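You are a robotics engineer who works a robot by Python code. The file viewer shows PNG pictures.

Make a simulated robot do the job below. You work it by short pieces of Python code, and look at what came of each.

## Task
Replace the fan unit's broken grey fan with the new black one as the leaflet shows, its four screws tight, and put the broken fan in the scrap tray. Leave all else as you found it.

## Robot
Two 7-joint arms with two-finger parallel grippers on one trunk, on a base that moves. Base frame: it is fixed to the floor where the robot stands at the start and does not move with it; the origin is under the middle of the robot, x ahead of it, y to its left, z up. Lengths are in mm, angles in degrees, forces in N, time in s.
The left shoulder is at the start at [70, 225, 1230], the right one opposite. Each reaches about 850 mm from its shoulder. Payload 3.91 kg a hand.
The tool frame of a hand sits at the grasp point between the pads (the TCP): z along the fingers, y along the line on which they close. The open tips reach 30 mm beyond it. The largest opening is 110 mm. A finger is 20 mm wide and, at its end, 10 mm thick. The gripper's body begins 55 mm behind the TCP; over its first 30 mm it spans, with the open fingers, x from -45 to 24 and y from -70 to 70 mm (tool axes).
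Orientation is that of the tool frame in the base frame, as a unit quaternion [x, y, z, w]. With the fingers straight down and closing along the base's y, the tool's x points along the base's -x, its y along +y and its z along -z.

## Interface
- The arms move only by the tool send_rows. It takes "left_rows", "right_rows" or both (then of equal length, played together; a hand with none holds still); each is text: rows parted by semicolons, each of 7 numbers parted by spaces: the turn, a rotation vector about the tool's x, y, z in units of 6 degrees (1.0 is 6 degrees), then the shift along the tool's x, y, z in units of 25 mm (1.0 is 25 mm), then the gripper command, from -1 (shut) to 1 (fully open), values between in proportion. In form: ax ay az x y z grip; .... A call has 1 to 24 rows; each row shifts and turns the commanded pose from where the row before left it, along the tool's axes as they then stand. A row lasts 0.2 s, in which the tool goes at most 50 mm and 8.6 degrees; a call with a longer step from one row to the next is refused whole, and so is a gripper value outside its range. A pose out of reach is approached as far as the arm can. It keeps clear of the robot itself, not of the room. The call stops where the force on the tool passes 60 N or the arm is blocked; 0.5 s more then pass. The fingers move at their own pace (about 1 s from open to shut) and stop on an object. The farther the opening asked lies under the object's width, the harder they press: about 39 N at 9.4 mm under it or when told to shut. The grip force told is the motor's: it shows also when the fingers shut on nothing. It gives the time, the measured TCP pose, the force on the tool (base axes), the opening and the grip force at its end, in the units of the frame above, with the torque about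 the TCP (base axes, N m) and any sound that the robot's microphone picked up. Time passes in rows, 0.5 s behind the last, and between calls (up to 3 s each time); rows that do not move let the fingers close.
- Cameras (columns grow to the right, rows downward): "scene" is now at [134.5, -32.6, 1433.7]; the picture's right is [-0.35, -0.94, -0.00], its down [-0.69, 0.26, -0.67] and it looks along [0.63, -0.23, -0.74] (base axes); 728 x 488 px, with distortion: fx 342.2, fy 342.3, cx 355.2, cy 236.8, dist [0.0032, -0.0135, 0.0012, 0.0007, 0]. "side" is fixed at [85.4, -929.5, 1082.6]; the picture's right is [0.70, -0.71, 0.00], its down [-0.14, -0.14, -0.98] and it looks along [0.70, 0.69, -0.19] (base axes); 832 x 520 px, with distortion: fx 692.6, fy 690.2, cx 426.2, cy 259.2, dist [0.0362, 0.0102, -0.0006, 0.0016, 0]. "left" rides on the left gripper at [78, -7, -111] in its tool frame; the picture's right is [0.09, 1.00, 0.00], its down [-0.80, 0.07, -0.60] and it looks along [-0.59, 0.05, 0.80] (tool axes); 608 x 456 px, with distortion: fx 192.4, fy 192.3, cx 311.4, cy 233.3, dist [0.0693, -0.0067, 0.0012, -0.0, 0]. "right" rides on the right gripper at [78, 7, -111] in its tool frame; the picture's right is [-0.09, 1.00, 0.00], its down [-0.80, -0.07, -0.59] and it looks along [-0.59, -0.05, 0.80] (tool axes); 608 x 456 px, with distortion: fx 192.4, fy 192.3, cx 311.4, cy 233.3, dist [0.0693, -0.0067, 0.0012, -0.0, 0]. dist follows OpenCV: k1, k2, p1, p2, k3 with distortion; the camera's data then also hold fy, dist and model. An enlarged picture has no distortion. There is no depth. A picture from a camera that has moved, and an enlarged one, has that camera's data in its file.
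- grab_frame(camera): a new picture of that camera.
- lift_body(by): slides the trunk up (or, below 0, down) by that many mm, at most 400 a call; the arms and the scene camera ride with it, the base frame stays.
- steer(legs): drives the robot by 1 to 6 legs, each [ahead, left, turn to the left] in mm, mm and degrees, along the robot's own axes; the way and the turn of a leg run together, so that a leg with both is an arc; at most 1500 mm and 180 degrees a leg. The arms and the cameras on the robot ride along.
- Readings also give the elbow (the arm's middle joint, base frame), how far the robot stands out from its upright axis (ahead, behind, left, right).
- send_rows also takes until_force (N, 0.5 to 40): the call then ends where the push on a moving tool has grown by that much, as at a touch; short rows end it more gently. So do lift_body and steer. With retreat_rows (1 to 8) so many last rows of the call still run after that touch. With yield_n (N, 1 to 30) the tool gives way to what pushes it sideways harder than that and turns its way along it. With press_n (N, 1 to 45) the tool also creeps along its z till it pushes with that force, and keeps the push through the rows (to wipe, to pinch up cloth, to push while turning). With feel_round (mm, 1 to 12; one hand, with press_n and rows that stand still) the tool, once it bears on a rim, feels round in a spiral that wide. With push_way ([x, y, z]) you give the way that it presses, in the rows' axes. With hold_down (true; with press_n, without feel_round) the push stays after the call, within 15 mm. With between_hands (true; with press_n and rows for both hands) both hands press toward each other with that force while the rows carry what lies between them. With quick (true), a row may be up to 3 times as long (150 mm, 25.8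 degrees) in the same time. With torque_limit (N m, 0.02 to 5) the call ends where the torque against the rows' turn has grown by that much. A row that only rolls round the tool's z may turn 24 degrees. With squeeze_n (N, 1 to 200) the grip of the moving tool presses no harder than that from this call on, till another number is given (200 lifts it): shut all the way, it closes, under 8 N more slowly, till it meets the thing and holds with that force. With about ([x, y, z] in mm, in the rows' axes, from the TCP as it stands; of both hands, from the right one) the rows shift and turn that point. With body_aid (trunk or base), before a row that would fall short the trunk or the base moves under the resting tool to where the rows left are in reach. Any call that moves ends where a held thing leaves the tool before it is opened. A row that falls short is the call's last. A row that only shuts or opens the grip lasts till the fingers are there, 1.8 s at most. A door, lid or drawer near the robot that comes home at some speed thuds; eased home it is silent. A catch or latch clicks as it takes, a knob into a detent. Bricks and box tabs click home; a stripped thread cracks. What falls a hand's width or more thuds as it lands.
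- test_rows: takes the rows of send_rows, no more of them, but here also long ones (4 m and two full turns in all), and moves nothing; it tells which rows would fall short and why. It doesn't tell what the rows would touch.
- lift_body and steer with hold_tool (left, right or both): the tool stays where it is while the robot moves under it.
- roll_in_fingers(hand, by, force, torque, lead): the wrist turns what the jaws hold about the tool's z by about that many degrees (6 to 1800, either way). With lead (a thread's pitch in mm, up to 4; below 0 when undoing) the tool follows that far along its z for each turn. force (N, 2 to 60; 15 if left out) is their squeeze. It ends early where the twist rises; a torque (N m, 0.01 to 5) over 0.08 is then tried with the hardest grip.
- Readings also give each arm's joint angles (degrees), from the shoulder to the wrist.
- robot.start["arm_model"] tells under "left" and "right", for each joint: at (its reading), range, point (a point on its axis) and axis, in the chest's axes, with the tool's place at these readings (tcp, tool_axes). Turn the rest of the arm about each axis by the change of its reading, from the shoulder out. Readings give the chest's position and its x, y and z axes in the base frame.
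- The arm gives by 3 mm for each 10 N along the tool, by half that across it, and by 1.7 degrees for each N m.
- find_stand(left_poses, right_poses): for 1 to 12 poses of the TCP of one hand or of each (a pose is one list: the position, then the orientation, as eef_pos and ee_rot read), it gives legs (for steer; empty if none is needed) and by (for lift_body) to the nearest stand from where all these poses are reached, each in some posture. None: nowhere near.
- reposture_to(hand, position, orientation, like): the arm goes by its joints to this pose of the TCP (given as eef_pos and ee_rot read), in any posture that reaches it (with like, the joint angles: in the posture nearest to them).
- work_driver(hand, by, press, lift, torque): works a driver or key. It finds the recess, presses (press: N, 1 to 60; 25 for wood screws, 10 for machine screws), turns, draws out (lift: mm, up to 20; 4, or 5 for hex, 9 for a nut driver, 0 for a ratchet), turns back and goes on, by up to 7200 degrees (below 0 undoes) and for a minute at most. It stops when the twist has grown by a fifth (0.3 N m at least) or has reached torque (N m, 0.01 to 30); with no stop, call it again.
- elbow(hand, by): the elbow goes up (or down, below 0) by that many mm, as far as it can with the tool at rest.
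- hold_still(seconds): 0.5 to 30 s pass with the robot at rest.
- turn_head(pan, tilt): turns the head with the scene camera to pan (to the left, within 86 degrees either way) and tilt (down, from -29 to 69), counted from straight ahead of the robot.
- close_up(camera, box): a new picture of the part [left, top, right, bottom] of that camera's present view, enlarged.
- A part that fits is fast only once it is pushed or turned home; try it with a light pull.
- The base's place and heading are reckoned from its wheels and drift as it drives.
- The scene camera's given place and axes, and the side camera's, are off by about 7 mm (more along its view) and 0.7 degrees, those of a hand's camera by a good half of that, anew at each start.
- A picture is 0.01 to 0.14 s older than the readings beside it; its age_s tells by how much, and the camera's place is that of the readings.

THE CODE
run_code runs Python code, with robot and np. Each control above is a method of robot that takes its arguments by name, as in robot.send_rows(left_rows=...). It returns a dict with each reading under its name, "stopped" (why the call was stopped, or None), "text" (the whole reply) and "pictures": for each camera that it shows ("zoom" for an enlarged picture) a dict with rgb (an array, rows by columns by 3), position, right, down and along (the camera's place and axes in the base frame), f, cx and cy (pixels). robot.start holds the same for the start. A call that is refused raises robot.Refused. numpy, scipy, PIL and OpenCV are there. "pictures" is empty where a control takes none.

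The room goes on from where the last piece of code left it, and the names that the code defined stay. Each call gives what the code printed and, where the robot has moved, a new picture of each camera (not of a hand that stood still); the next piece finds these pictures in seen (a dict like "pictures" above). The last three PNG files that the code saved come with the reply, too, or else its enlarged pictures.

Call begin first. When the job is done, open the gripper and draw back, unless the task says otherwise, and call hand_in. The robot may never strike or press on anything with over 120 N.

Request:
begin()

```text
The code runs in /workdir/runs/start0.
time_s: 0.0
left_eef_pos: [474.8, -52.4, 1029.8]
left_ee_rot: [-0.001, 1.0, 0.001, 0.0]
left_wrist_force: [0.4, 0.3, 0.0]
left_ft_torque: [0.0, -0.01, 0.03]
left_gripper_width: 109.9
left_finger_force: 0.0
left_joint angles: [131.3, -6.4, -130.0, 89.3, -44.7, 41.3, -172.1]
left_elbow: [302.4, 176.1, 1412.8]
right_eef_pos: [378.7, -465.3, 1034.0]
right_ee_rot: [0.0, 1.0, 0.0, -0.001]
right_wrist_force: [0.0, 0.7, 0.1]
right_ft_torque: [0.0, -0.03, 0.0]
right_gripper_width: 110.0
right_finger_force: 0.2
right_joint angles: [-4.6, 132.4, -15.2, 113.0, -53.4, 30.7, 119.3]
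right_elbow: [105.3, -450.4, 1423.4]
trunk travel left (down, up): [-725.0, 215.0]
robot x, y, heading: [3.4, -1.7, -0.1]
stands out: [521.0, 265.0, 283.0, 535.0]
chest position: [4.6, -3.3, 1230.7]
chest axes: [[1.0, 0.0, -0.0036], [0.0, 1.0, 0.0022], [0.0036, -0.0022, 1.0]]
head pan, tilt: [-20.3, 47.6]
at 0 s; pictures: scene, right, left, side
```

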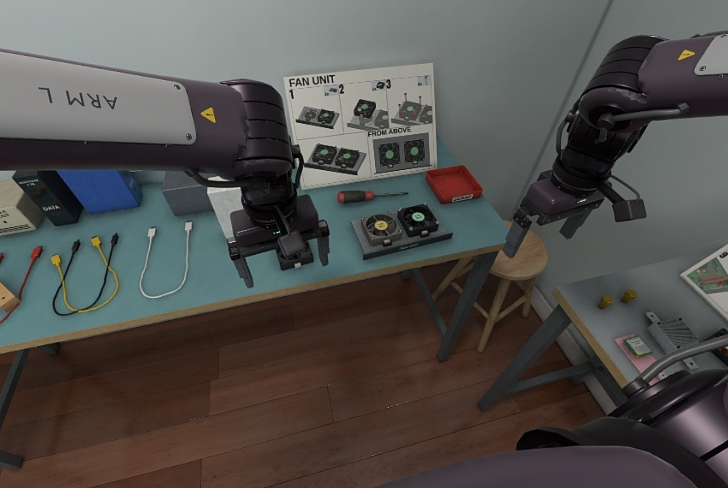

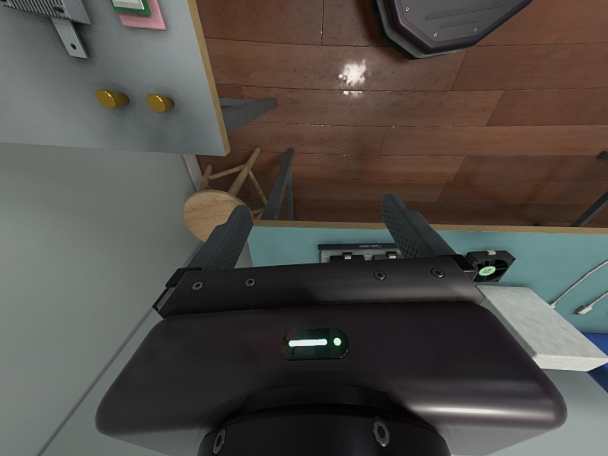

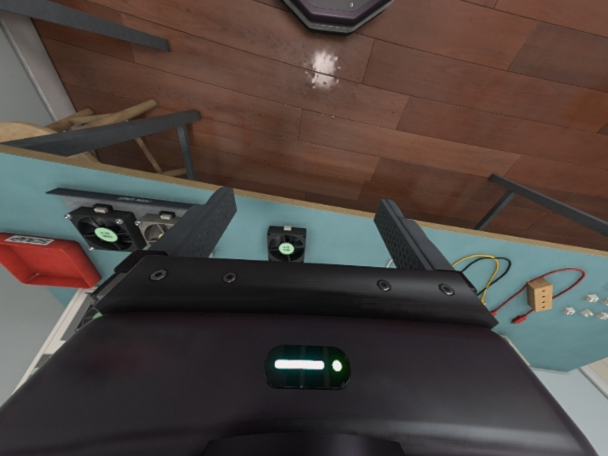

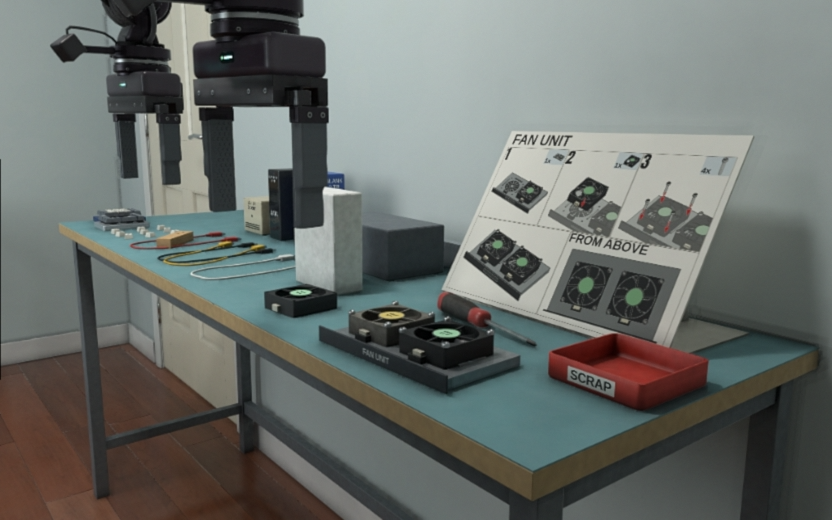

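```python
from PIL import Image
import json
print(robot.start.keys())
print(robot.start['arm_model'])
def save(p,name):
    Image.fromarray(np.asarray(p['rgb']).astype(np.uint8)).save(name)
r=robot.close_up(camera='scene',box=[275,55,450,195]); save(r['pictures']['zoom'],'a.png')
print({k:v for k,v in r['pictures']['zoom'].items() if k!='rgb'}, r['pictures']['zoom']['rgb'].shape)
r=robot.close_up(camera='side',box=[440,120,760,350]); save(r['pictures']['zoom'],'b.png')
r=robot.close_up(camera='side',box=[310,280,540,400]); save(r['pictures']['zoom'],'c.png')
```

```text
dict_keys(['stopped', 'text', 'time_s', 'left_eef_pos', 'left_ee_rot', 'left_wrist_force', 'left_ft_torque', 'left_gripper_width', 'left_finger_force', 'left_joint angles', 'left_elbow', 'right_eef_pos', 'right_ee_rot', 'right_wrist_force', 'right_ft_torque', 'right_gripper_width', 'right_finger_force', 'right_joint angles', 'right_elbow', 'trunk travel left (down, up)', 'robot x, y, heading', 'stands out', 'chest position', 'chest axes', 'head pan, tilt', 'pictures', 'arm_model'])
{'left': {'at': [131.31, -6.43, -130.01, 89.3, -44.73, 41.34, -172.08], 'range': [[-66.0, 170.0], [-23.0, 147.0], [-147.0, 147.0], [2.0, 144.0], [-84.0, 84.0], [-115.0, 115.0], [-172.0, 172.0]], 'point': [[65.6, 157.8, 0.1], [65.6, 227.8, -0.1], [132.6, 217.8, 59.2], [296.1, 179.4, 186.8], [416.6, -40.3, 49.5], [466.1, -47.3, -6.4], [466.4, -47.5, -61.4]], 'axis': [[0.0, -1.0, 0.0022], [-0.6628, 0.0017, 0.7488], [-0.7441, 0.1105, -0.6589], [0.5615, 0.6378, -0.5272], [-0.7396, 0.1011, -0.6654], [0.1377, 0.9905, -0.0026], [-0.0061, 0.0035, 1.0]], 'slides': [False, False, False, False, False, False, False], 'tcp': [467.2, -47.9, -196.4], 'tool_axes': [[-1.0, -0.0001, -0.0061], [-0.0001, 1.0, -0.0035], [0.0061, -0.0035, -1.0]]}, 'right':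 {'at': [-4.56, 132.38, -15.2, 113.01, -53.37, 30.73, 119.32], 'range': [[-66.0, 170.0], [-23.0, 147.0], [-147.0, 147.0], [2.0, 144.0], [-84.0, 84.0], [-115.0, 115.0], [-172.0, 172.0]], 'point': [[65.6, -152.2, 0.8], [65.6, -222.2, 0.9], [70.2, -288.6, 61.6], [100.0, -446.9, 197.7], [351.1, -426.3, 63.2], [370.3, -460.0, -1.1], [370.6, -460.2, -56.1]], 'axis': [[0.0, -1.0, 0.0022], [-0.9971, 0.0002, 0.076], [0.0512, -0.7372, 0.6737], [0.3157, 0.652, 0.6894], [0.4175, -0.7479, 0.5161], [0.8722, 0.4892, 0.0033], [0.0058, -0.0035, -1.0]], 'slides': [False, False, False, False, False, False, False], 'tcp': [371.4, -460.6, -191.1], 'tool_axes': [[-1.0, 0.0005, -0.0058], [0.0005, 1.0, -0.0035], [0.0058, -0.0035, -1.0]]}}
{'position': array([ 134.5,  -32.6, 1433.7]), 'right': array([-3.470e-01, -9.379e-01, -9.000e-04]), 'down': array([-0.6948,  0.2577, -0.6715]), 'along': array([ 0.63  , -0.2324, -0.741 ]), 'f': 1182.9, 'cx': 338.8, 'cy': 629.8, 'age_s': 0.037} (485, 728, 3)
at 0 s; pictures: a.png, b.png, c.png
```

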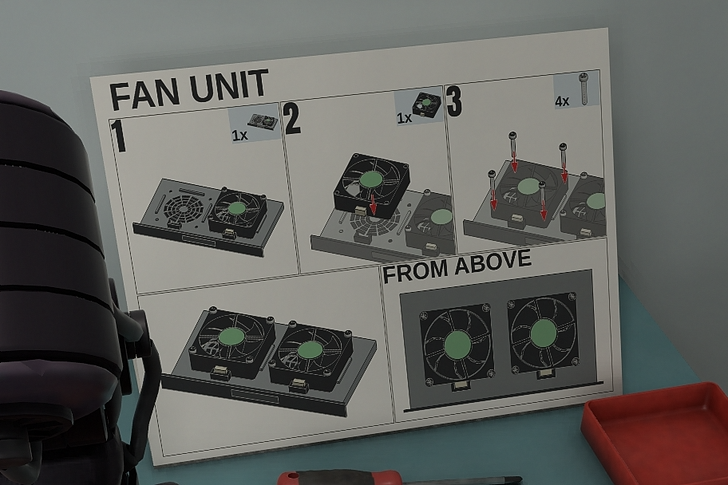

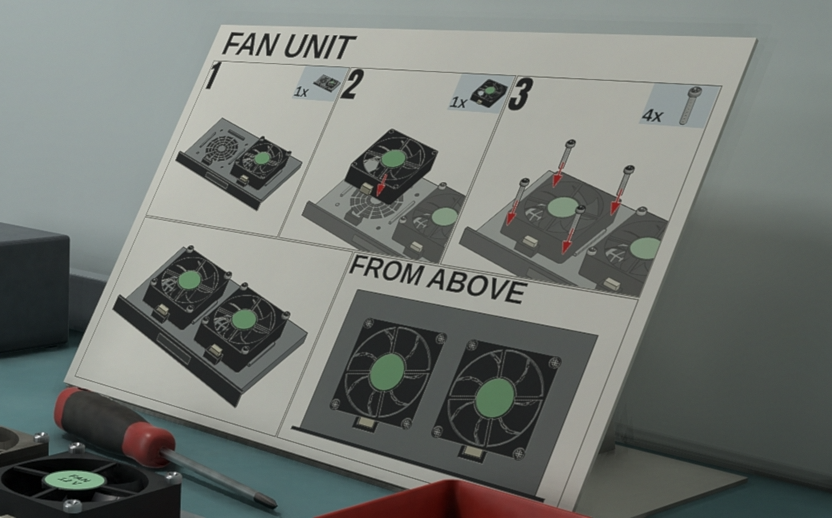

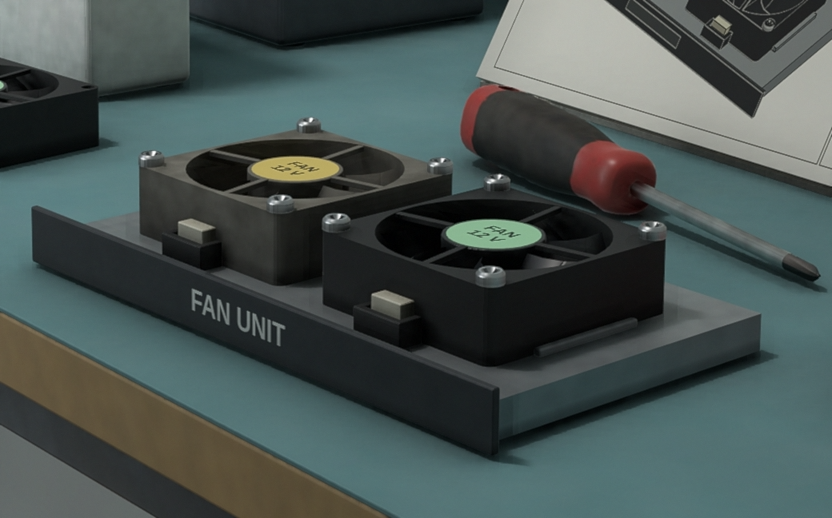

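```python
r=robot.close_up(camera='scene',box=[330,160,490,267]); save(r['pictures']['zoom'],'a.png')
r=robot.close_up(camera='side',box=[240,260,380,340]); save(r['pictures']['zoom'],'b.png')
r=robot.close_up(camera='left',box=[240,205,340,280]); save(r['pictures']['zoom'],'c.png')
for k,v in robot.start['pictures'].items(): print(k,{a:b for a,b in v.items() if a!='rgb'})
```

```text
scene {'position': array([ 134.5,  -32.6, 1433.7]), 'right': array([-3.470e-01, -9.379e-01, -9.000e-04]), 'down': array([-0.6948,  0.2577, -0.6715]), 'along': array([ 0.63  , -0.2324, -0.741 ]), 'f': 342.2, 'cx': 355.2, 'cy': 236.8, 'fy': 342.3, 'dist': array([ 0.0032, -0.0135,  0.0012,  0.0007,  0.    ]), 'model': 'radial', 'age_s': 0.037}
right {'position': array([ 300.4, -458.2, 1145.6]), 'right': array([0.0898, 0.996 , 0.    ]), 'down': array([ 0.8006, -0.0722,  0.5948]), 'along': array([ 0.5924, -0.0534, -0.8039]), 'f': 192.4, 'cx': 311.4, 'cy': 233.3, 'fy': 192.3, 'dist': array([ 0.0693, -0.0067,  0.0012, -0.    ,  0.    ]), 'model': 'radial', 'age_s': 0.023}
left {'position': array([ 397. ,  -59.5, 1140.6]), 'right': array([-8.710e-02,  9.962e-01,  9.000e-04]), 'down': array([0.8016, 0.0695, 0.5939]), 'along': array([ 0.5915,  0.0525, -0.8045]), 'f': 192.4, 'cx': 311.4, 'cy': 233.3, 'fy': 192.3, 'dist': array([ 0.0693, -0.0067,  0.0012, -0.    ,  0.    ]), 'model': 'radial', 'age_s': 0.037}
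side {'position': array([  85.4, -929.5, 1082.6]), 'right': array([ 0.6997, -0.7144,  0.    ]), 'down': array([-0.1392, -0.1363, -0.9808]), 'along': array([ 0.7007,  0.6863, -0.1948]), 'f': 692.6, 'cx': 426.2, 'cy': 259.2, 'fy': 690.2, 'dist': array([ 0.0362,  0.0102, -0.0006,  0.0016,  0.    ]), 'model': 'radial', 'age_s': 0.075}
at 0 s; pictures: a.png, b.png, c.png
```

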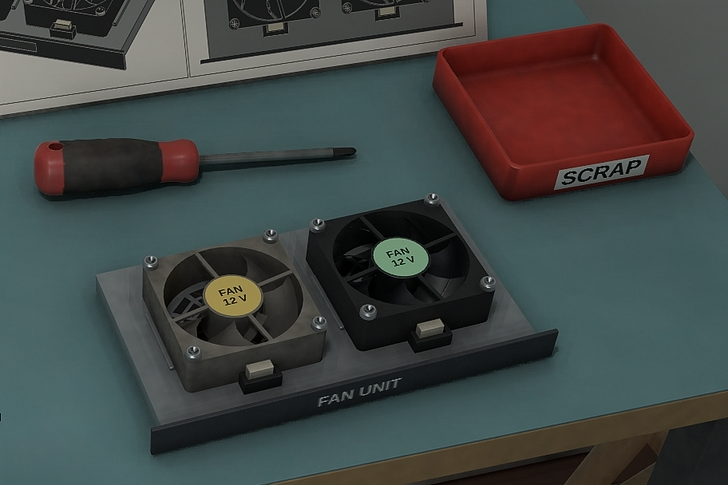

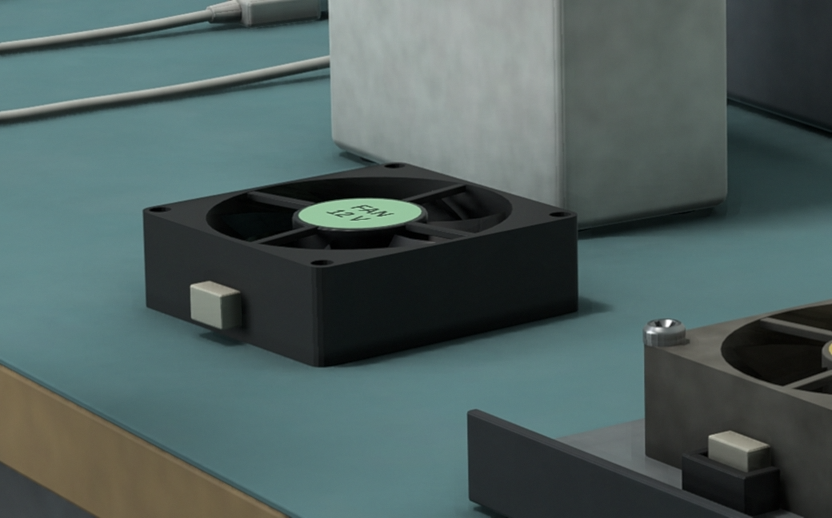

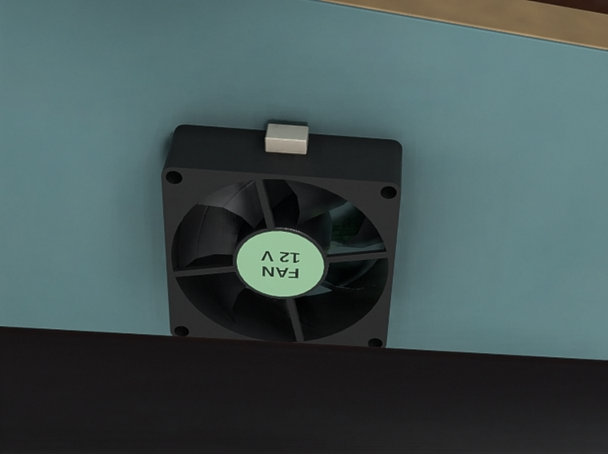

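```python
import cv2
from scipy.spatial.transform import Rotation as R
from scipy.optimize import least_squares
np.set_printoptions(precision=2,suppress=True,linewidth=160)
def ray(p,u,v):
    fy=p.get('fy',p['f'])
    if p.get('dist') is not None:
        K=np.array([[p['f'],0,p['cx']],[0,fy,p['cy']],[0,0,1.]])
        x,y=cv2.undistortPointsIter(np.array([[[u,v]]],float),K,np.array(p['dist'],float),None,None,(3,50,1e-9))[0,0]
    else:
        x,y=(u-p['cx'])/p['f'],(v-p['cy'])/fy
    d=np.array(p['right'])*x+np.array(p['down'])*y+np.array(p['along'])
    return np.array(p['position'],float),d/np.linalg.norm(d)
def proj(p,X):
    X=np.atleast_2d(np.array(X,float))-np.array(p['position'])
    c=np.stack([X@p['right'],X@p['down'],X@p['along']],1)
    fy=p.get('fy',p['f'])
    K=np.array([[p['f'],0,p['cx']],[0,fy,p['cy']],[0,0,1.]])
    d=np.array(p['dist'],float) if p.get('dist') is not None else np.zeros(5)
    return cv2.projectPoints(c,np.zeros(3),np.zeros(3),K,d)[0][:,0].squeeze()
def onz(p,u,v,z):
    o,d=ray(p,u,v); return o+d*(z-o[2])/d[2]
def tri(*obs):
    A=np.zeros((3,3));b=np.zeros(3);rs=[]
    for p,u,v in obs:
        o,d=ray(p,u,v);M=np.eye(3)-np.outer(d,d);A+=M;b+=M@o;rs.append((o,M))
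    X=np.linalg.solve(A,b)
    return X,np.array([np.linalg.norm(M@(X-o)) for o,M in rs])
def zoom(cam,box,name=None):
    p=robot.close_up(camera=cam,box=[float(b) for b in box])['pictures']['zoom']
    if name: save(p,name)
    return p
S1=zoom('scene',[330,160,490,267]); D1=zoom('side',[310,280,540,400])
pts={'g_fl':((193,351),(151,157)),'g_fr':((319,322),(279,202)),'g_bl':((151,261),(309,123)),'g_br':((271,235),(440,164)),
'b_fl':((369,311),(336,220)),'b_fr':((488,282),(490,273)),'b_bl':((318,225),(497,181)),'b_br':((432,198),(652,229)),'tip':((356,152),(819,277)),'neck':((199,161),(640,193)),'panel_tr':((557,331),(497,389)),'panel_tl':((151,429),(34,207))}
for k,(a,b) in pts.items():
    print(k,*tri((S1,*a),(D1,*b)))
```

```text
g_fl [ 629.53 -258.27  839.68] [4.49 4.49]
g_fr [ 626.41 -329.01  838.49] [4.46 4.46]
g_bl [ 701.17 -262.94  838.61] [5.43 5.43]
g_br [ 698.26 -333.87  837.3 ] [5.4 5.4]
b_fl [ 624.98 -357.75  838.38] [4.84 4.84]
b_fr [ 622.74 -428.63  837.23] [4.67 4.67]
b_bl [ 697.   -362.33  836.95] [5.55 5.55]
b_br [ 694.85 -433.47  835.99] [4.99 4.99]
tip [ 786.01 -435.16  797.79] [5.83 5.83]
neck [ 806.29 -336.46  803.88] [6.01 6.01]
panel_tr [ 593.48 -458.87  815.99] [4.4 4.4]
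panel_tl [ 602.81 -224.74  820.28] [4.17 4.17]
at 0 s; pictures: 008_zoom.png, 009_zoom.png
```

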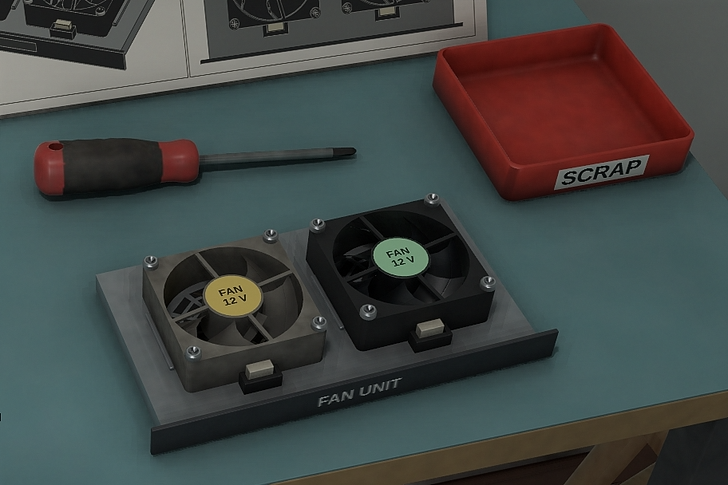

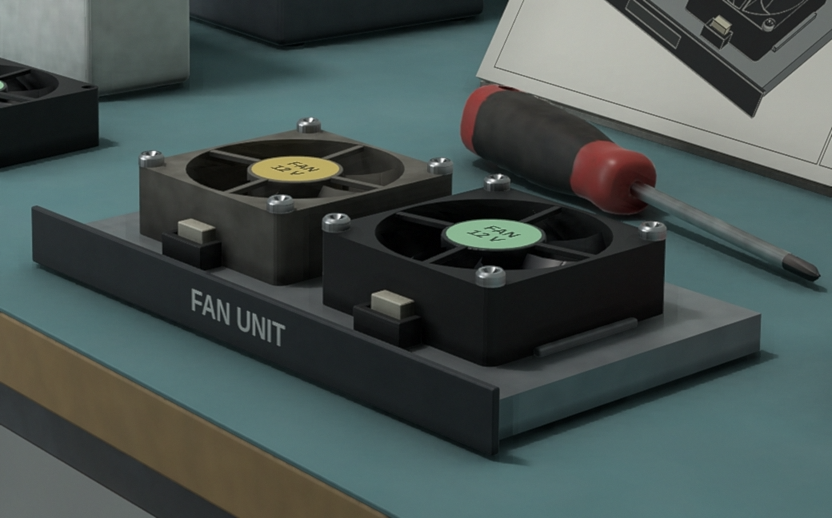

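```python
import time
P0=robot.start['pictures']
print('bench corner',tri((P0['scene'],508,243),(P0['side'],532,472),(P0['right'],253,226)))
print('bench2 corner',tri((P0['scene'],556,288),(P0['right'],225,147)))
print('leaf TL',tri((P0['scene'],283,77),(P0['side'],512,131)))
print('leaf TR',tri((P0['scene'],433,63),(P0['side'],754,136)))
print('leaf BL',tri((P0['scene'],301,190),(P0['side'],441,289)))
for z in (793,):
    print('leaf BR',onz(P0['scene'],437,167,z), 'leaf BL',onz(P0['scene'],301,190,z))
    print('edge',onz(P0['scene'],0,346,z),onz(P0['scene'],508,243,z))
for z in (750,793):
    print('b2',onz(P0['right'],188,0,z),onz(P0['right'],225,147,z),onz(P0['right'],0,140,z))
print('leg foot b2',onz(P0['scene'],483,408,0),onz(P0['right'],275,103,0))
print('leg foot b1',onz(P0['scene'],442,360,0),onz(P0['right'],291,150,0))
print('base',[onz(P0['right'],*q,100) for q in [(375,35),(410,58),(475,47),(533,3)]])
print('handle end',tri((S1,38,168),(D1,468,117)))
print('tray',[onz(S1,*q,822) for q in [(438,50),(608,25),(692,133),(510,168)]])
print('tray corner',tri((S1,510,168),(P0['side'],549,351)),tri((S1,692,133),(P0['side'],644,379)))
print('new fan',tri((P0['left'],286.5,248.5),(P0['side'],300,293)))
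print('white box',tri((P0['scene'],207,193),(P0['side'],330,188)))
r=robot.turn_head(pan=-60,tilt=60)
print(r['text'])
```

```text
bench corner (array([ 541.1 , -606.94,  778.68]), array([9.55, 6.91, 7.77]))
bench2 corner (array([ 376.84, -611.24,  782.58]), array([8.21, 8.21]))
leaf TL (array([1061.63, -175.14, 1058.56]), array([9.46, 9.46]))
leaf TR (array([1011.48, -594.38, 1055.13]), array([9.03, 9.03]))
leaf BL (array([ 907.03, -152.47,  800.64]), array([7.89, 7.89]))
leaf BR [ 864.94 -572.45  793.  ] leaf BL [ 904.62 -150.1   793.  ]
edge [651.54 531.1  793.  ] [ 528.09 -582.09  793.  ]
b2 [ 205.31 -608.91  750.  ] [ 375.46 -628.48  750.  ] [  343.07 -1001.39   750.  ]
b2 [ 215.65 -592.53  793.  ] [ 367.3  -609.97  793.  ] [ 338.44 -942.35  793.  ]
leg foot b2 [ 339.28 -636.47    0.  ] [ 346.83 -639.17    0.  ]
leg foot b1 [ 561.45 -583.19    0.  ] [ 560.32 -595.44    0.  ]
base [array([ 181.16, -211.06,  100.  ]), array([257.47, -68.46, 100.  ]), array([257.64, 162.34, 100.  ]), array([173.84, 303.05, 100.  ])]
handle end (array([ 818.78, -235.63,  815.3 ]), array([3.5, 3.5]))
tray [array([ 825.76, -509.29,  822.  ]), array([ 810.8 , -626.58,  822.  ]), array([ 698.57, -614.69,  822.  ]), array([ 708.86, -494.61,  822.  ])]
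tray corner (array([ 716.9 , -500.51,  821.81]), array([6.23, 6.23])) (array([ 705.66, -620.92,  823.46]), array([6.88, 6.88]))
new fan (array([672.01, -89.02, 829.77]), array([1.44, 1.44]))
white box (array([828.27,  65.93, 946.08]), array([29.81, 29.81]))
time_s: 1.5
left_eef_pos: [474.6, -51.9, 1030.1]
left_ee_rot: [-0.001, 1.0, 0.001, 0.0]
left_wrist_force: [0.3, 0.3, -0.1]
left_ft_torque: [0.01, 0.03, 0.01]
left_gripper_width: 109.9
left_finger_force: 0.0
left_joint angles: [131.4, -6.4, -130.0, 89.3, -44.8, 41.4, -172.1]
left_elbow: [302.4, 176.1, 1412.8]
right_eef_pos: [379.0, -465.4, 1033.8]
right_ee_rot: [0.0, 1.0, 0.0, -0.001]
right_wrist_force: [-0.5, 0.3, 0.1]
right_ft_torque: [0.03, -0.06, 0.02]
right_gripper_width: 110.0
right_finger_force: 0.2
right_joint angles: [-4.7, 132.3, -15.1, 112.9, -53.4, 30.8, 119.3]
right_elbow: [103.8, -450.1, 1426.1]
trunk travel left (down, up): [-725.0, 215.0]
robot x, y, heading: [3.4, -1.7, -0.1]
stands out: [521.0, 265.0, 283.0, 536.0]
chest position: [4.6, -3.3, 1230.7]
chest axes: [[1.0, 0.0, -0.0036], [0.0, 1.0, 0.0023], [0.0036, -0.0023, 1.0]]
head pan, tilt: [-60.0, 60.0]
at 1 s; pictures: scene, side
```

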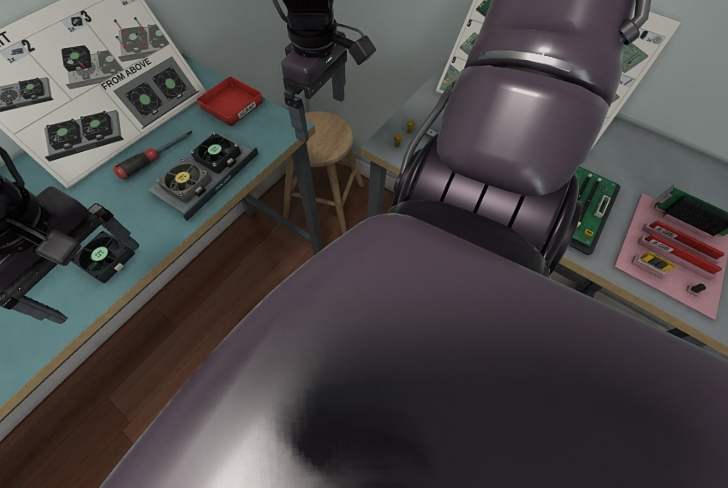

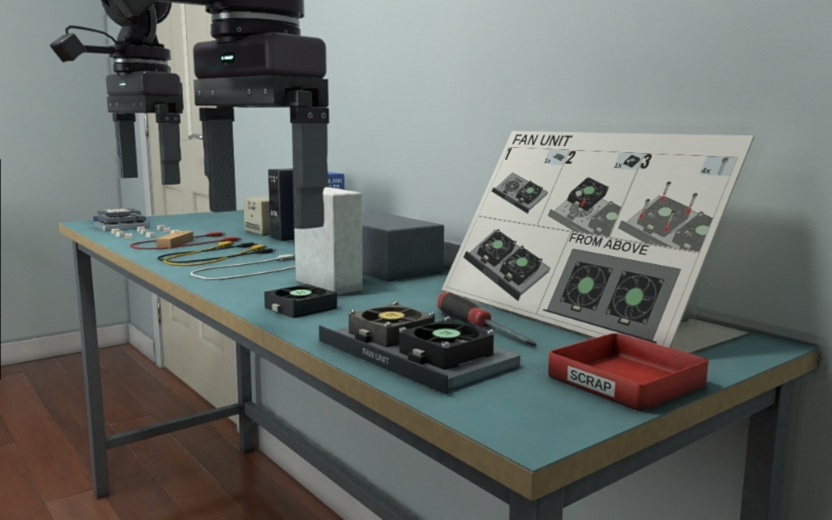

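```python
ST={}
GR={'left':1.0,'right':1.0}
def upd(r):
    for k,v in r.items():
        if k not in('pictures',): ST[k]=v
    return r
def pose(h): return np.array(ST[h+'_eef_pos'],float),R.from_quat(ST[h+'_ee_rot'])
def brief(h):
    p,q=pose(h)
    print(h,p,'z',np.round(q.as_matrix()[:,2],3).tolist(),'x',np.round(q.as_matrix()[:,0],3).tolist(),'F',ST[h+'_wrist_force'],'T',ST[h+'_ft_torque'],'w',ST[h+'_gripper_width'],'gf',ST[h+'_finger_force'],'j',ST[h+'_joint angles'],'stop',ST['stopped'])
def gw(w): return float(np.clip(w/55.-1,-1,1))
def mkrows(p0,q0,p1,q1,g,step=25,astep=6,n=None):
    p1=np.array(p1,float); dv=(q0.inv()*q1).as_rotvec()
    if n is None: n=max(1,int(np.ceil(max(np.linalg.norm(p1-p0)/step,np.degrees(np.linalg.norm(dv))/astep))))
    rows=[];q=q0
    for i in range(n):
        s=q.inv().apply((p1-p0)/n)/25
        rows.append(list(np.degrees(dv/n)/6)+list(s)+[g]); q=q*R.from_rotvec(dv/n)
    return rows
def txt(rows): return '; '.join(' '.join('%.5f'%x for x in r) for r in rows)
def send(h,rows,**kw):
    for i in range(0,len(rows),24):
        r=upd(robot.send_rows(**{h+'_rows':txt(rows[i:i+24])},**kw))
        if r['stopped']: print('STOP',r['stopped']); break
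    return r
def move(h,p1,q1=None,g=None,step=25,astep=6,**kw):
    p0,q0=pose(h)
    if q1 is None:q1=q0
    if g is not None: GR[h]=g
    return send(h,mkrows(p0,q0,p1,q1,GR[h],step,astep),**kw)
def rel(h,d,**kw): return move(h,pose(h)[0]+np.array(d,float),**kw)
def grip(h,g,n=1,**kw):
    GR[h]=g; return send(h,[[0]*6+[g]]*n,**kw)
def test(h,p1,q1):
    p0,q0=pose(h); r=robot.test_rows(**{h+'_rows':txt(mkrows(p0,q0,p1,q1,GR[h],n=12))}); print(r['text'])
def ori(z,x):
    z=np.array(z,float);z/=np.linalg.norm(z);x=np.array(x,float);x=x-z*(x@z);x/=np.linalg.norm(x)
    return R.from_matrix(np.stack([x,np.cross(z,x),z],1))
def down(yaw=0): return R.from_euler('z',yaw,degrees=True)*ori([0,0,-1],[-1,0,0])
upd(robot.turn_head(pan=-8,tilt=58))
r=upd(robot.steer(legs=[[190,-180,0]]))
print(r['text'])
```

```text
time_s: 5.5
left_eef_pos: [664.8, -236.0, 1028.5]
left_ee_rot: [0.002, 1.0, 0.0, -0.001]
left_wrist_force: [-0.4, -0.2, 0.3]
left_ft_torque: [0.01, 0.02, 0.01]
left_gripper_width: 109.9
left_finger_force: 0.1
left_joint angles: [131.3, -6.5, -130.0, 89.3, -44.8, 41.4, -172.1]
left_elbow: [490.2, -6.0, 1415.9]
right_eef_pos: [569.1, -648.6, 1034.2]
right_ee_rot: [0.001, 1.0, 0.002, -0.001]
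right_wrist_force: [0.4, -0.5, 0.5]
right_ft_torque: [0.01, 0.03, 0.0]
right_gripper_width: 110.0
right_finger_force: 0.0
right_joint angles: [-4.6, 132.3, -15.2, 113.0, -53.4, 30.8, 119.3]
right_elbow: [296.0, -631.4, 1424.4]
trunk travel left (down, up): [-725.0, 215.0]
robot x, y, heading: [188.8, -180.8, -0.4]
stands out: [521.0, 265.0, 283.0, 536.0]
chest position: [196.4, -184.4, 1230.5]
chest axes: [[1.0, -0.0028, -0.0037], [0.0028, 1.0, 0.0026], [0.0037, -0.0026, 1.0]]
head pan, tilt: [-8.0, 58.0]
at 6 s; pictures: scene, right, left, side
```

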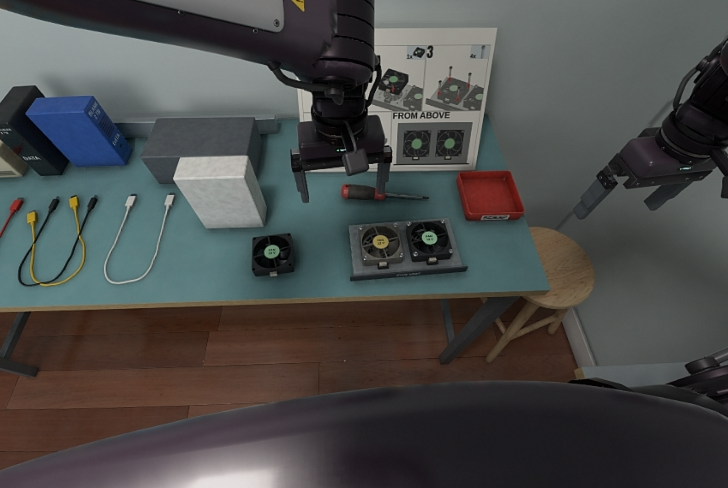

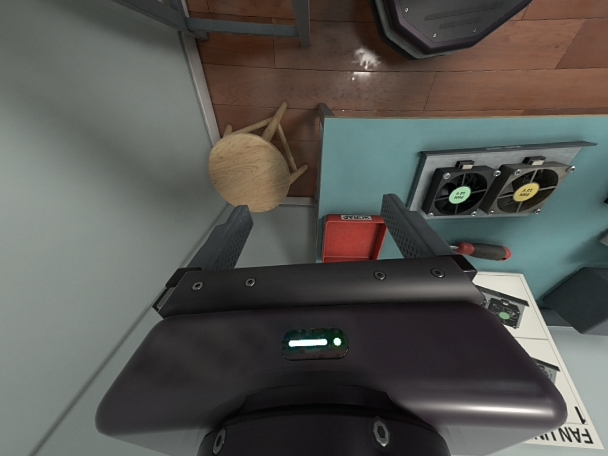

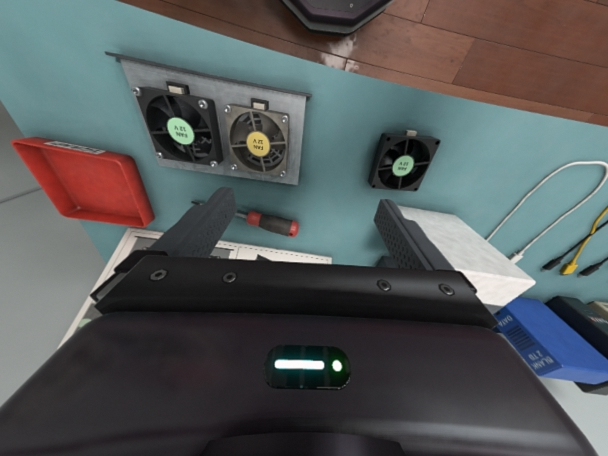

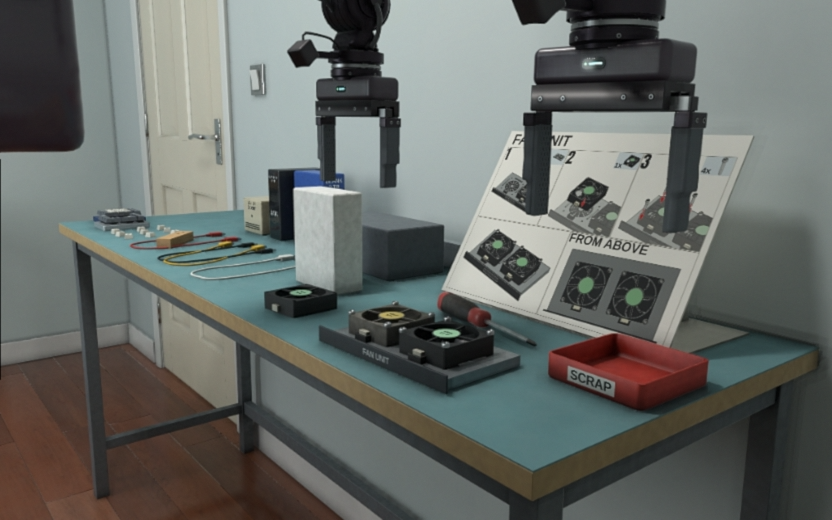

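```python
AM=robot.start['arm_model']
def fk(h,j,allp=False):
    m=AM[h]; Rt=np.eye(3); t=np.zeros(3); pts=[]
    for i in range(7):
        a=np.array(m['axis'][i]);a=a/np.linalg.norm(a);p=np.array(m['point'][i])
        pts.append(Rt@p+t)
        Ri=R.from_rotvec(a*np.radians(j[i]-m['at'][i])).as_matrix()
        t=Rt@(p-Ri@p)+t; Rt=Rt@Ri
    C=np.array(ST['chest axes']).T; c=np.array(ST['chest position'])
    P=C@(Rt@np.array(m['tcp'])+t)+c; Q=C@Rt@np.array(m['tool_axes']).T
    if allp: return P,R.from_matrix(Q),[C@x+c for x in pts]
    return P,R.from_matrix(Q)
def ik(h,p,q,j0,w=0.02):
    rg=np.array(AM[h]['range']); j0=np.clip(np.array(j0,float),rg[:,0]+.1,rg[:,1]-.1)
    mid=rg.mean(1); half=(rg[:,1]-rg[:,0])/2
    def f(j):
        P,Q=fk(h,j); return np.r_[P-p,np.degrees((q.inv()*Q).as_rotvec())*3,w*50*((j-mid)/half)**3]
    s=least_squares(f,j0,bounds=(rg[:,0],rg[:,1])); return s.x,np.linalg.norm(s.fun[:6])
def iks(h,p,q,n=12):
    rg=np.array(AM[h]['range']); out=[]; rs=np.random.RandomState(0)
    for i in range(n):
        j,e=ik(h,np.array(p,float),q,rs.uniform(rg[:,0],rg[:,1]))
        if e<2 and not any(np.abs(j-o).max()<15 for o in out): out.append(j)
    for j in out: print(' ',h,np.round(j),'elbow',np.round(fk(h,j,True)[2][3]),'margin',np.round(np.minimum(j-rg[:,0],rg[:,1]-j).min()))
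    return out
for h in('left','right'): print(fk(h,ST[h+'_joint angles'])[0],pose(h)[0])
print('drive L');iks('left',[665,-300,1020],down(180))
print('drive R');iks('right',[665,-300,1020],down(180))
print('pick R');iks('right',[810,-310,815],down(90));iks('right',[810,-310,815],down(-90))
print('pick L');iks('left',[810,-310,815],down(90));iks('left',[810,-310,815],down(-90))
L1=zoom('left',[125,60,315,202],'a.png')
R1=zoom('right',[410,115,600,257],'b.png')
S2=zoom('scene',[330,175,480,275],'c.png')
```

```text
[ 662.26 -233.08 1031.98] [ 664.8 -236.  1028.5]
[ 565.46 -645.22 1036.32] [ 569.1 -648.6 1034.2]
drive L
  left [ 118.  -14. -119.   72.  -64.   37.   -2.] elbow [ 519.  -49. 1358.] margin 9.0
drive R
  right [ 124.   26. -124.  104.  -66.   25.  -16.] elbow [ 498. -522. 1376.] margin 18.0
pick R
  right [  82.    4. -117.   36.  -66.   17.   37.] elbow [ 558. -410. 1180.] margin 18.0
  right [ 77. -23.  99.  29.  73.   6. 172.] elbow [ 537. -309. 1163.] margin 0.0
  right [ 44.  -2.  -4.  45. -52. -89. -33.] elbow [ 485. -393. 1030.] margin 21.0
  right [  85.    4. -126.   40.  -61.   23. -136.] elbow [ 560. -410. 1193.] margin 21.0
  right [ 71. -23.  75.  24.  77. -13.   2.] elbow [ 532. -308. 1145.] margin 0.0
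  right [ 37.  -7. -10.  56.  13. -93.  89.] elbow [ 456. -368. 1004.] margin 16.0
pick L
at 6 s; pictures: a.png, b.png, c.png
```

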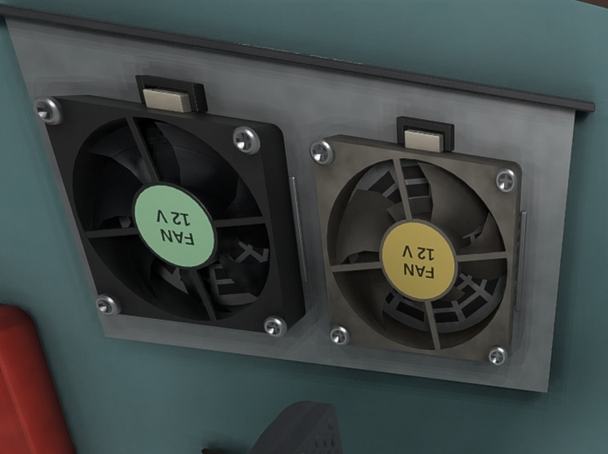

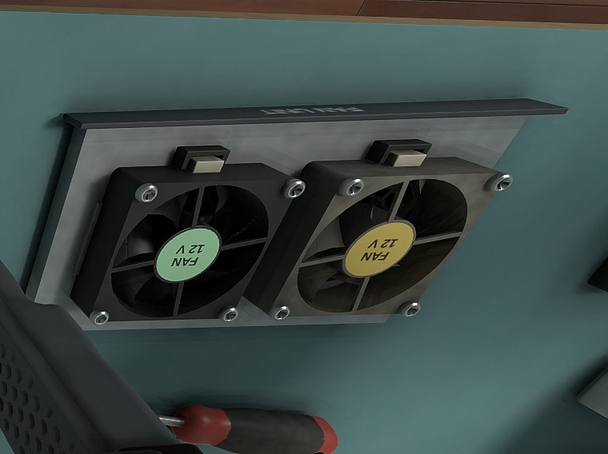

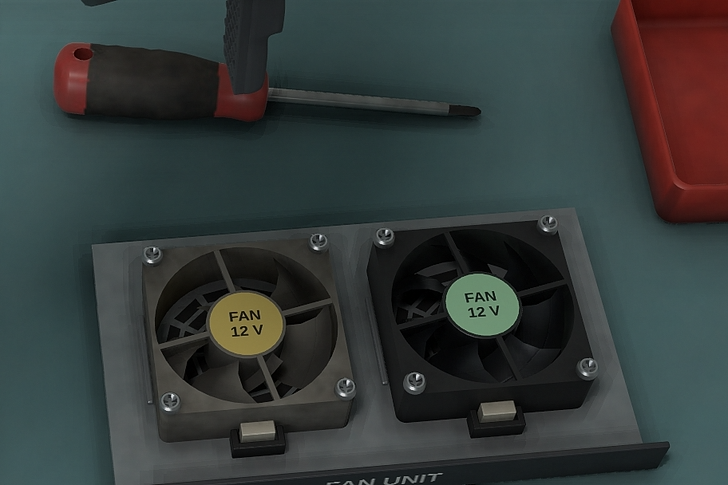

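```python
def tiltx(a): return R.from_euler('y',-a,degrees=True)   # fingers lean forward (+x) by a
def evalstand(x,y,hd,z):
    old=(ST['chest position'],ST['chest axes'])
    ST['chest position']=[x,y,z]; ST['chest axes']=R.from_euler('z',hd,degrees=True).as_matrix().T.tolist()
    out=[]
    for nm,h,p,q in [('Lpick','left',[812,-315,812],tiltx(20)*down(90)),('Lscrew','left',[700,-334,870],down(90)),('Lfan','left',[672,-90,850],down(90)),('Rdrv1','right',[628,-260,1020],down(150)),('Rdrv2','right',[700,-334,1020],down(150)),('Rtray','right',[760,-560,850],down(90))]:
        j,e=ik(h,np.array(p,float),q,[100,10,-125,60,-50,30,0]); rg=np.array(AM[h]['range'])
        out.append('%s e%.0f m%.0f'%(nm,e,np.minimum(j-rg[:,0],rg[:,1]-j)[:6].min()))
    ST['chest position'],ST['chest axes']=old
    print((x,y,hd,z),out)
for s in [(196,-184,0,1230),(196,-184,0,1130),(196,-184,-15,1180),(230,-240,0,1180),(230,-240,-10,1180),(230,-240,-20,1180),(230,-200,-20,1180),(230,-240,-10,1230)]: evalstand(*s)
```

```text
(196, -184, 0, 1230) ['Lpick e7 m0', 'Lscrew e9 m0', 'Lfan e0 m21', 'Rdrv1 e0 m20', 'Rdrv2 e0 m17', 'Rtray e0 m17']
(196, -184, 0, 1130) ['Lpick e0 m2', 'Lscrew e5 m0', 'Lfan e0 m20', 'Rdrv1 e0 m18', 'Rdrv2 e0 m15', 'Rtray e0 m12']
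(196, -184, -15, 1180) ['Lpick e0 m18', 'Lscrew e0 m19', 'Lfan e0 m16', 'Rdrv1 e0 m22', 'Rdrv2 e0 m20', 'Rtray e0 m16']
(230, -240, 0, 1180) ['Lpick e0 m15', 'Lscrew e0 m12', 'Lfan e0 m19', 'Rdrv1 e0 m22', 'Rdrv2 e0 m18', 'Rtray e0 m15']
(230, -240, -10, 1180) ['Lpick e0 m20', 'Lscrew e0 m21', 'Lfan e0 m15', 'Rdrv1 e0 m23', 'Rdrv2 e0 m21', 'Rtray e0 m17']
(230, -240, -20, 1180) ['Lpick e0 m20', 'Lscrew e0 m21', 'Lfan e0 m10', 'Rdrv1 e0 m15', 'Rdrv2 e0 m17', 'Rtray e0 m17']
(230, -200, -20, 1180) ['Lpick e0 m19', 'Lscrew e0 m21', 'Lfan e0 m13', 'Rdrv1 e0 m21', 'Rdrv2 e0 m21', 'Rtray e0 m16']
(230, -240, -10, 1230) ['Lpick e0 m22', 'Lscrew e0 m20', 'Lfan e0 m17', 'Rdrv1 e0 m23', 'Rdrv2 e0 m21', 'Rtray e0 m18']
at 6 s; pictures: none, as the robot has not moved
```

```python
r=upd(robot.steer(legs=[[32,-42,-10]]))
print(r['stopped'],ST['robot x, y, heading'],ST['chest position'])
upd(robot.turn_head(pan=2,tilt=60))
rel('right',[0,0,20]); brief('right'); brief('left')
```

```text
None [215.2, -222.5, -10.1] [222.3, -230.9, 1231.1]
right [ 507.9 -748.5 1054.5] z [-0.002, 0.002, -1.0] x [-0.985, 0.173, 0.002] F [0.5, -0.6, -0.2] T [0.01, -0.01, 0.04] w 110.0 gf 0.0 j [-1.7, 133.1, -14.4, 112.9, -56.7, 33.1, 118.1] stop None
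left [ 676.2 -359.3 1030.2] z [-0.002, 0.002, -1.0] x [-0.985, 0.175, 0.002] F [0.1, -0.1, -0.2] T [0.02, 0.0, 0.0] w 109.9 gf 0.0 j [131.4, -6.5, -130.0, 89.2, -44.8, 41.6, -172.1] stop None
at 10 s; pictures: scene, right, left, side
```

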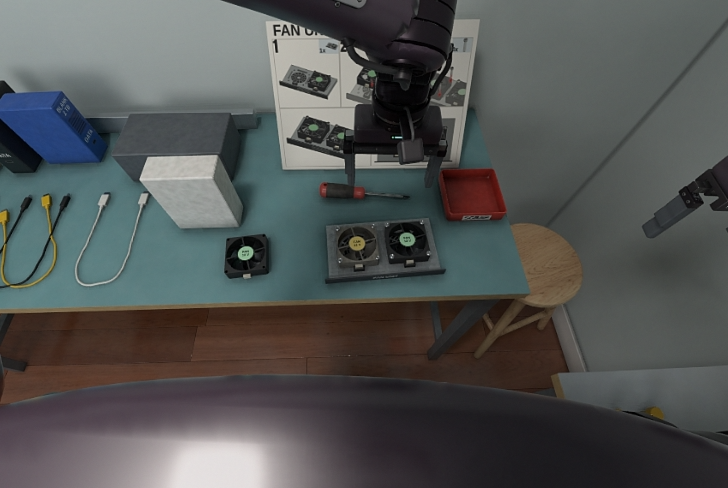

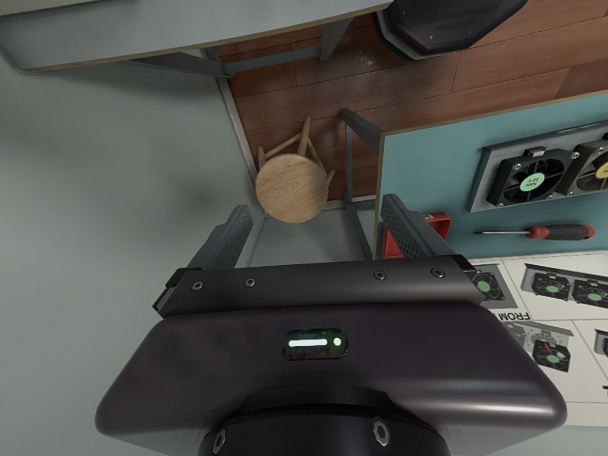

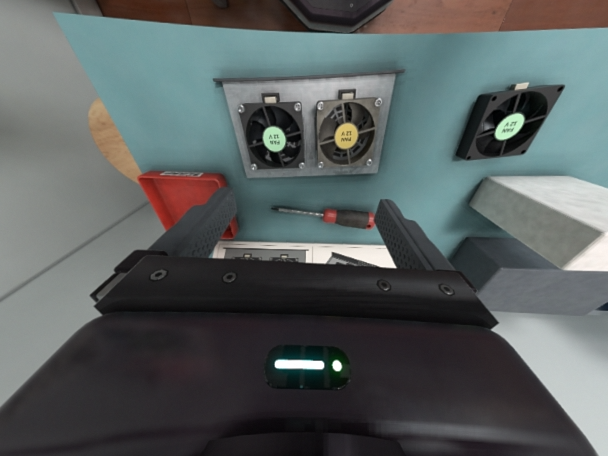

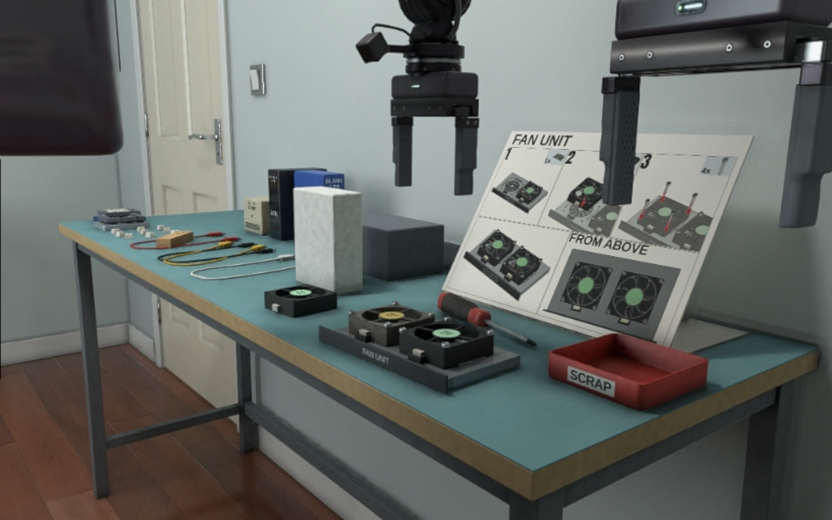

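```python
from scipy import ndimage as ndi
SZ={'left':(608,456),'right':(608,456),'scene':(728,488),'side':(832,520)}
def frame(cam): return robot.grab_frame(camera=cam)['pictures'][cam]
def zoomat(cam,X,mag=6,name=None,p=None):
    if p is None:p=frame(cam)
    u,v=proj(p,X); W,H=SZ[cam]; w,h=W/mag,H/mag
    if not(0<u<W and 0<v<H): return None
    l=np.clip(u-w/2,0,W-w);t=np.clip(v-h/2,0,H-h)
    return zoom(cam,[l,t,l+w,t+h],name)
def disc(p,X,col):
    im=p['rgb'].astype(float); im=ndi.gaussian_filter(im,(0.7,0.7,0))
    r,g,b=im[...,0],im[...,1],im[...,2]
    m=((g>1.12*r)&(g>1.08*b)&(g>80)) if col=='g' else ((r>1.4*b)&(g>1.25*b)&(r>80)&(r<1.4*g))
    m=ndi.binary_fill_holes(ndi.binary_closing(m,iterations=2)); lab,n=ndi.label(m)
    if n==0: return None
    u,v=proj(p,X); best=None
    for i in range(1,n+1):
        a=(lab==i).sum()
        if a<200: continue
        cy,cx=ndi.center_of_mass(lab==i); d=np.hypot(cx-u,cy-v)
        if best is None or d<best[0]: best=(d,i)
    if best is None: return None
    c=max(cv2.findContours((lab==best[1]).astype(np.uint8),cv2.RETR_EXTERNAL,cv2.CHAIN_APPROX_NONE)[0],key=len)[:,0].astype(np.float32)
    (cx,cy),(a,b_),an=cv2.fitEllipse(c)
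    Rm=np.array([[np.cos(np.radians(an)),np.sin(np.radians(an))],[-np.sin(np.radians(an)),np.cos(np.radians(an))]])
    e=((c-[cx,cy])@Rm.T)/[a/2,b_/2]; res=np.std(np.linalg.norm(e,axis=1)-1)*min(a,b_)/2
    if res>0.9: return None
    t=np.linspace(0,2*np.pi,12,endpoint=False)
    return (np.stack([np.cos(t)*(a/2+.5),np.sin(t)*(b_/2+.5)],1)@Rm)+[cx,cy]
p=frame('left')
DS={'y':onz(p,346,136,834),'g':onz(p,274,139,834),'n':onz(p,510,126,819)}
print(DS)
OBS=[]
def meta(p): return {k:v for k,v in p.items() if k!='rgb'}
def collect(cam):
    p=frame(cam); got=[]
    for k,X in DS.items():
        if (X-p['position'])@p['along']<30: continue
        z=zoomat(cam,X,4 if cam in('left','right') else 6,p=p)
        if z is None: continue
        e=disc(z,X,'y' if k=='y' else 'g')
        if e is not None and np.linalg.norm(onz(z,*e.mean(0),X[2])-X)<40:
            OBS.append((cam,k,meta(z),e)); got.append(k)
    print(cam,p['position'],got)
collect('left');collect('side')
for P,q in [([680,-330,940],down(0)),([680,-300,940],down(45)),([665,-300,940],down(90)),([640,-280,950],down(135)),([640,-280,950],down(180))]:
    move('left',P,q); brief('left'); collect('left')
Image.fromarray(frame('left')['rgb']).save('a.png')
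```

```text
{'y': array([ 656.3 , -307.81,  834.  ]), 'g': array([ 651.07, -410.8 ,  834.  ]), 'n': array([672.76, -79.2 , 819.  ])}
left [ 598.2 -352.7 1140.9] ['y', 'g', 'n']
side [  85.4 -929.5 1082.6] ['y', 'g']
left [ 677.5 -331.3  940.7] z [-0.002, 0.002, -1.0] x [-1.0, 0.004, 0.002] F [0.5, -0.1, 0.8] T [-0.01, -0.02, 0.02] w 109.9 gf 0.0 j [120.9, -4.3, -134.0, 91.9, -42.7, 29.3, -163.6] stop None
left [ 599.9 -337.  1050.8] ['y', 'g', 'n']
left [ 680.2 -297.9  940.3] z [-0.003, 0.001, -1.0] x [-0.707, -0.707, 0.001] F [0.3, -0.9, -0.3] T [-0.01, 0.0, 0.03] w 109.9 gf 0.2 j [116.4, 4.9, -128.1, 95.0, -52.4, 23.2, -125.9] stop None
left [ 631.3 -358.7 1050.8] ['y', 'g']
left [ 666.6 -300.9  939.1] z [0.0, -0.0, -1.0] x [0.003, -1.0, 0.0] F [0.2, 0.0, -1.0] T [0.03, -0.01, -0.03] w 109.9 gf 0.1 j [110.7, 8.6, -119.8, 96.3, -61.2, 17.2, -83.0] stop None
left [ 672.8 -377.8 1049.4] ['y']
left [ 640.  -279.4  951. ] z [0.004, 0.0, -1.0] x [0.707, -0.707, 0.003] F [-0.1, 0.0, 0.4] T [-0.03, 0.0, 0.04] w 109.9 gf 0.1 j [107.9, 15.1, -112.9, 104.3, -68.3, 11.9, -36.9] stop None
left [ 700.6 -329.  1060.8] ['y', 'g']
left [ 638.6 -279.6  948.6] z [-0.002, -0.006, -1.0] x [1.0, -0.0, -0.002] F [-0.3, 0.2, 0.1] T [-0.02, 0.01, 0.0] w 109.9 gf 0.1 j [105.4, 16.1, -110.2, 103.6, -70.7, 10.6, 6.8] stop None
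left [ 720.5 -272.8 1059.6] ['y', 'g', 'n']
at 20 s; pictures: scene, left, side, a.png
```

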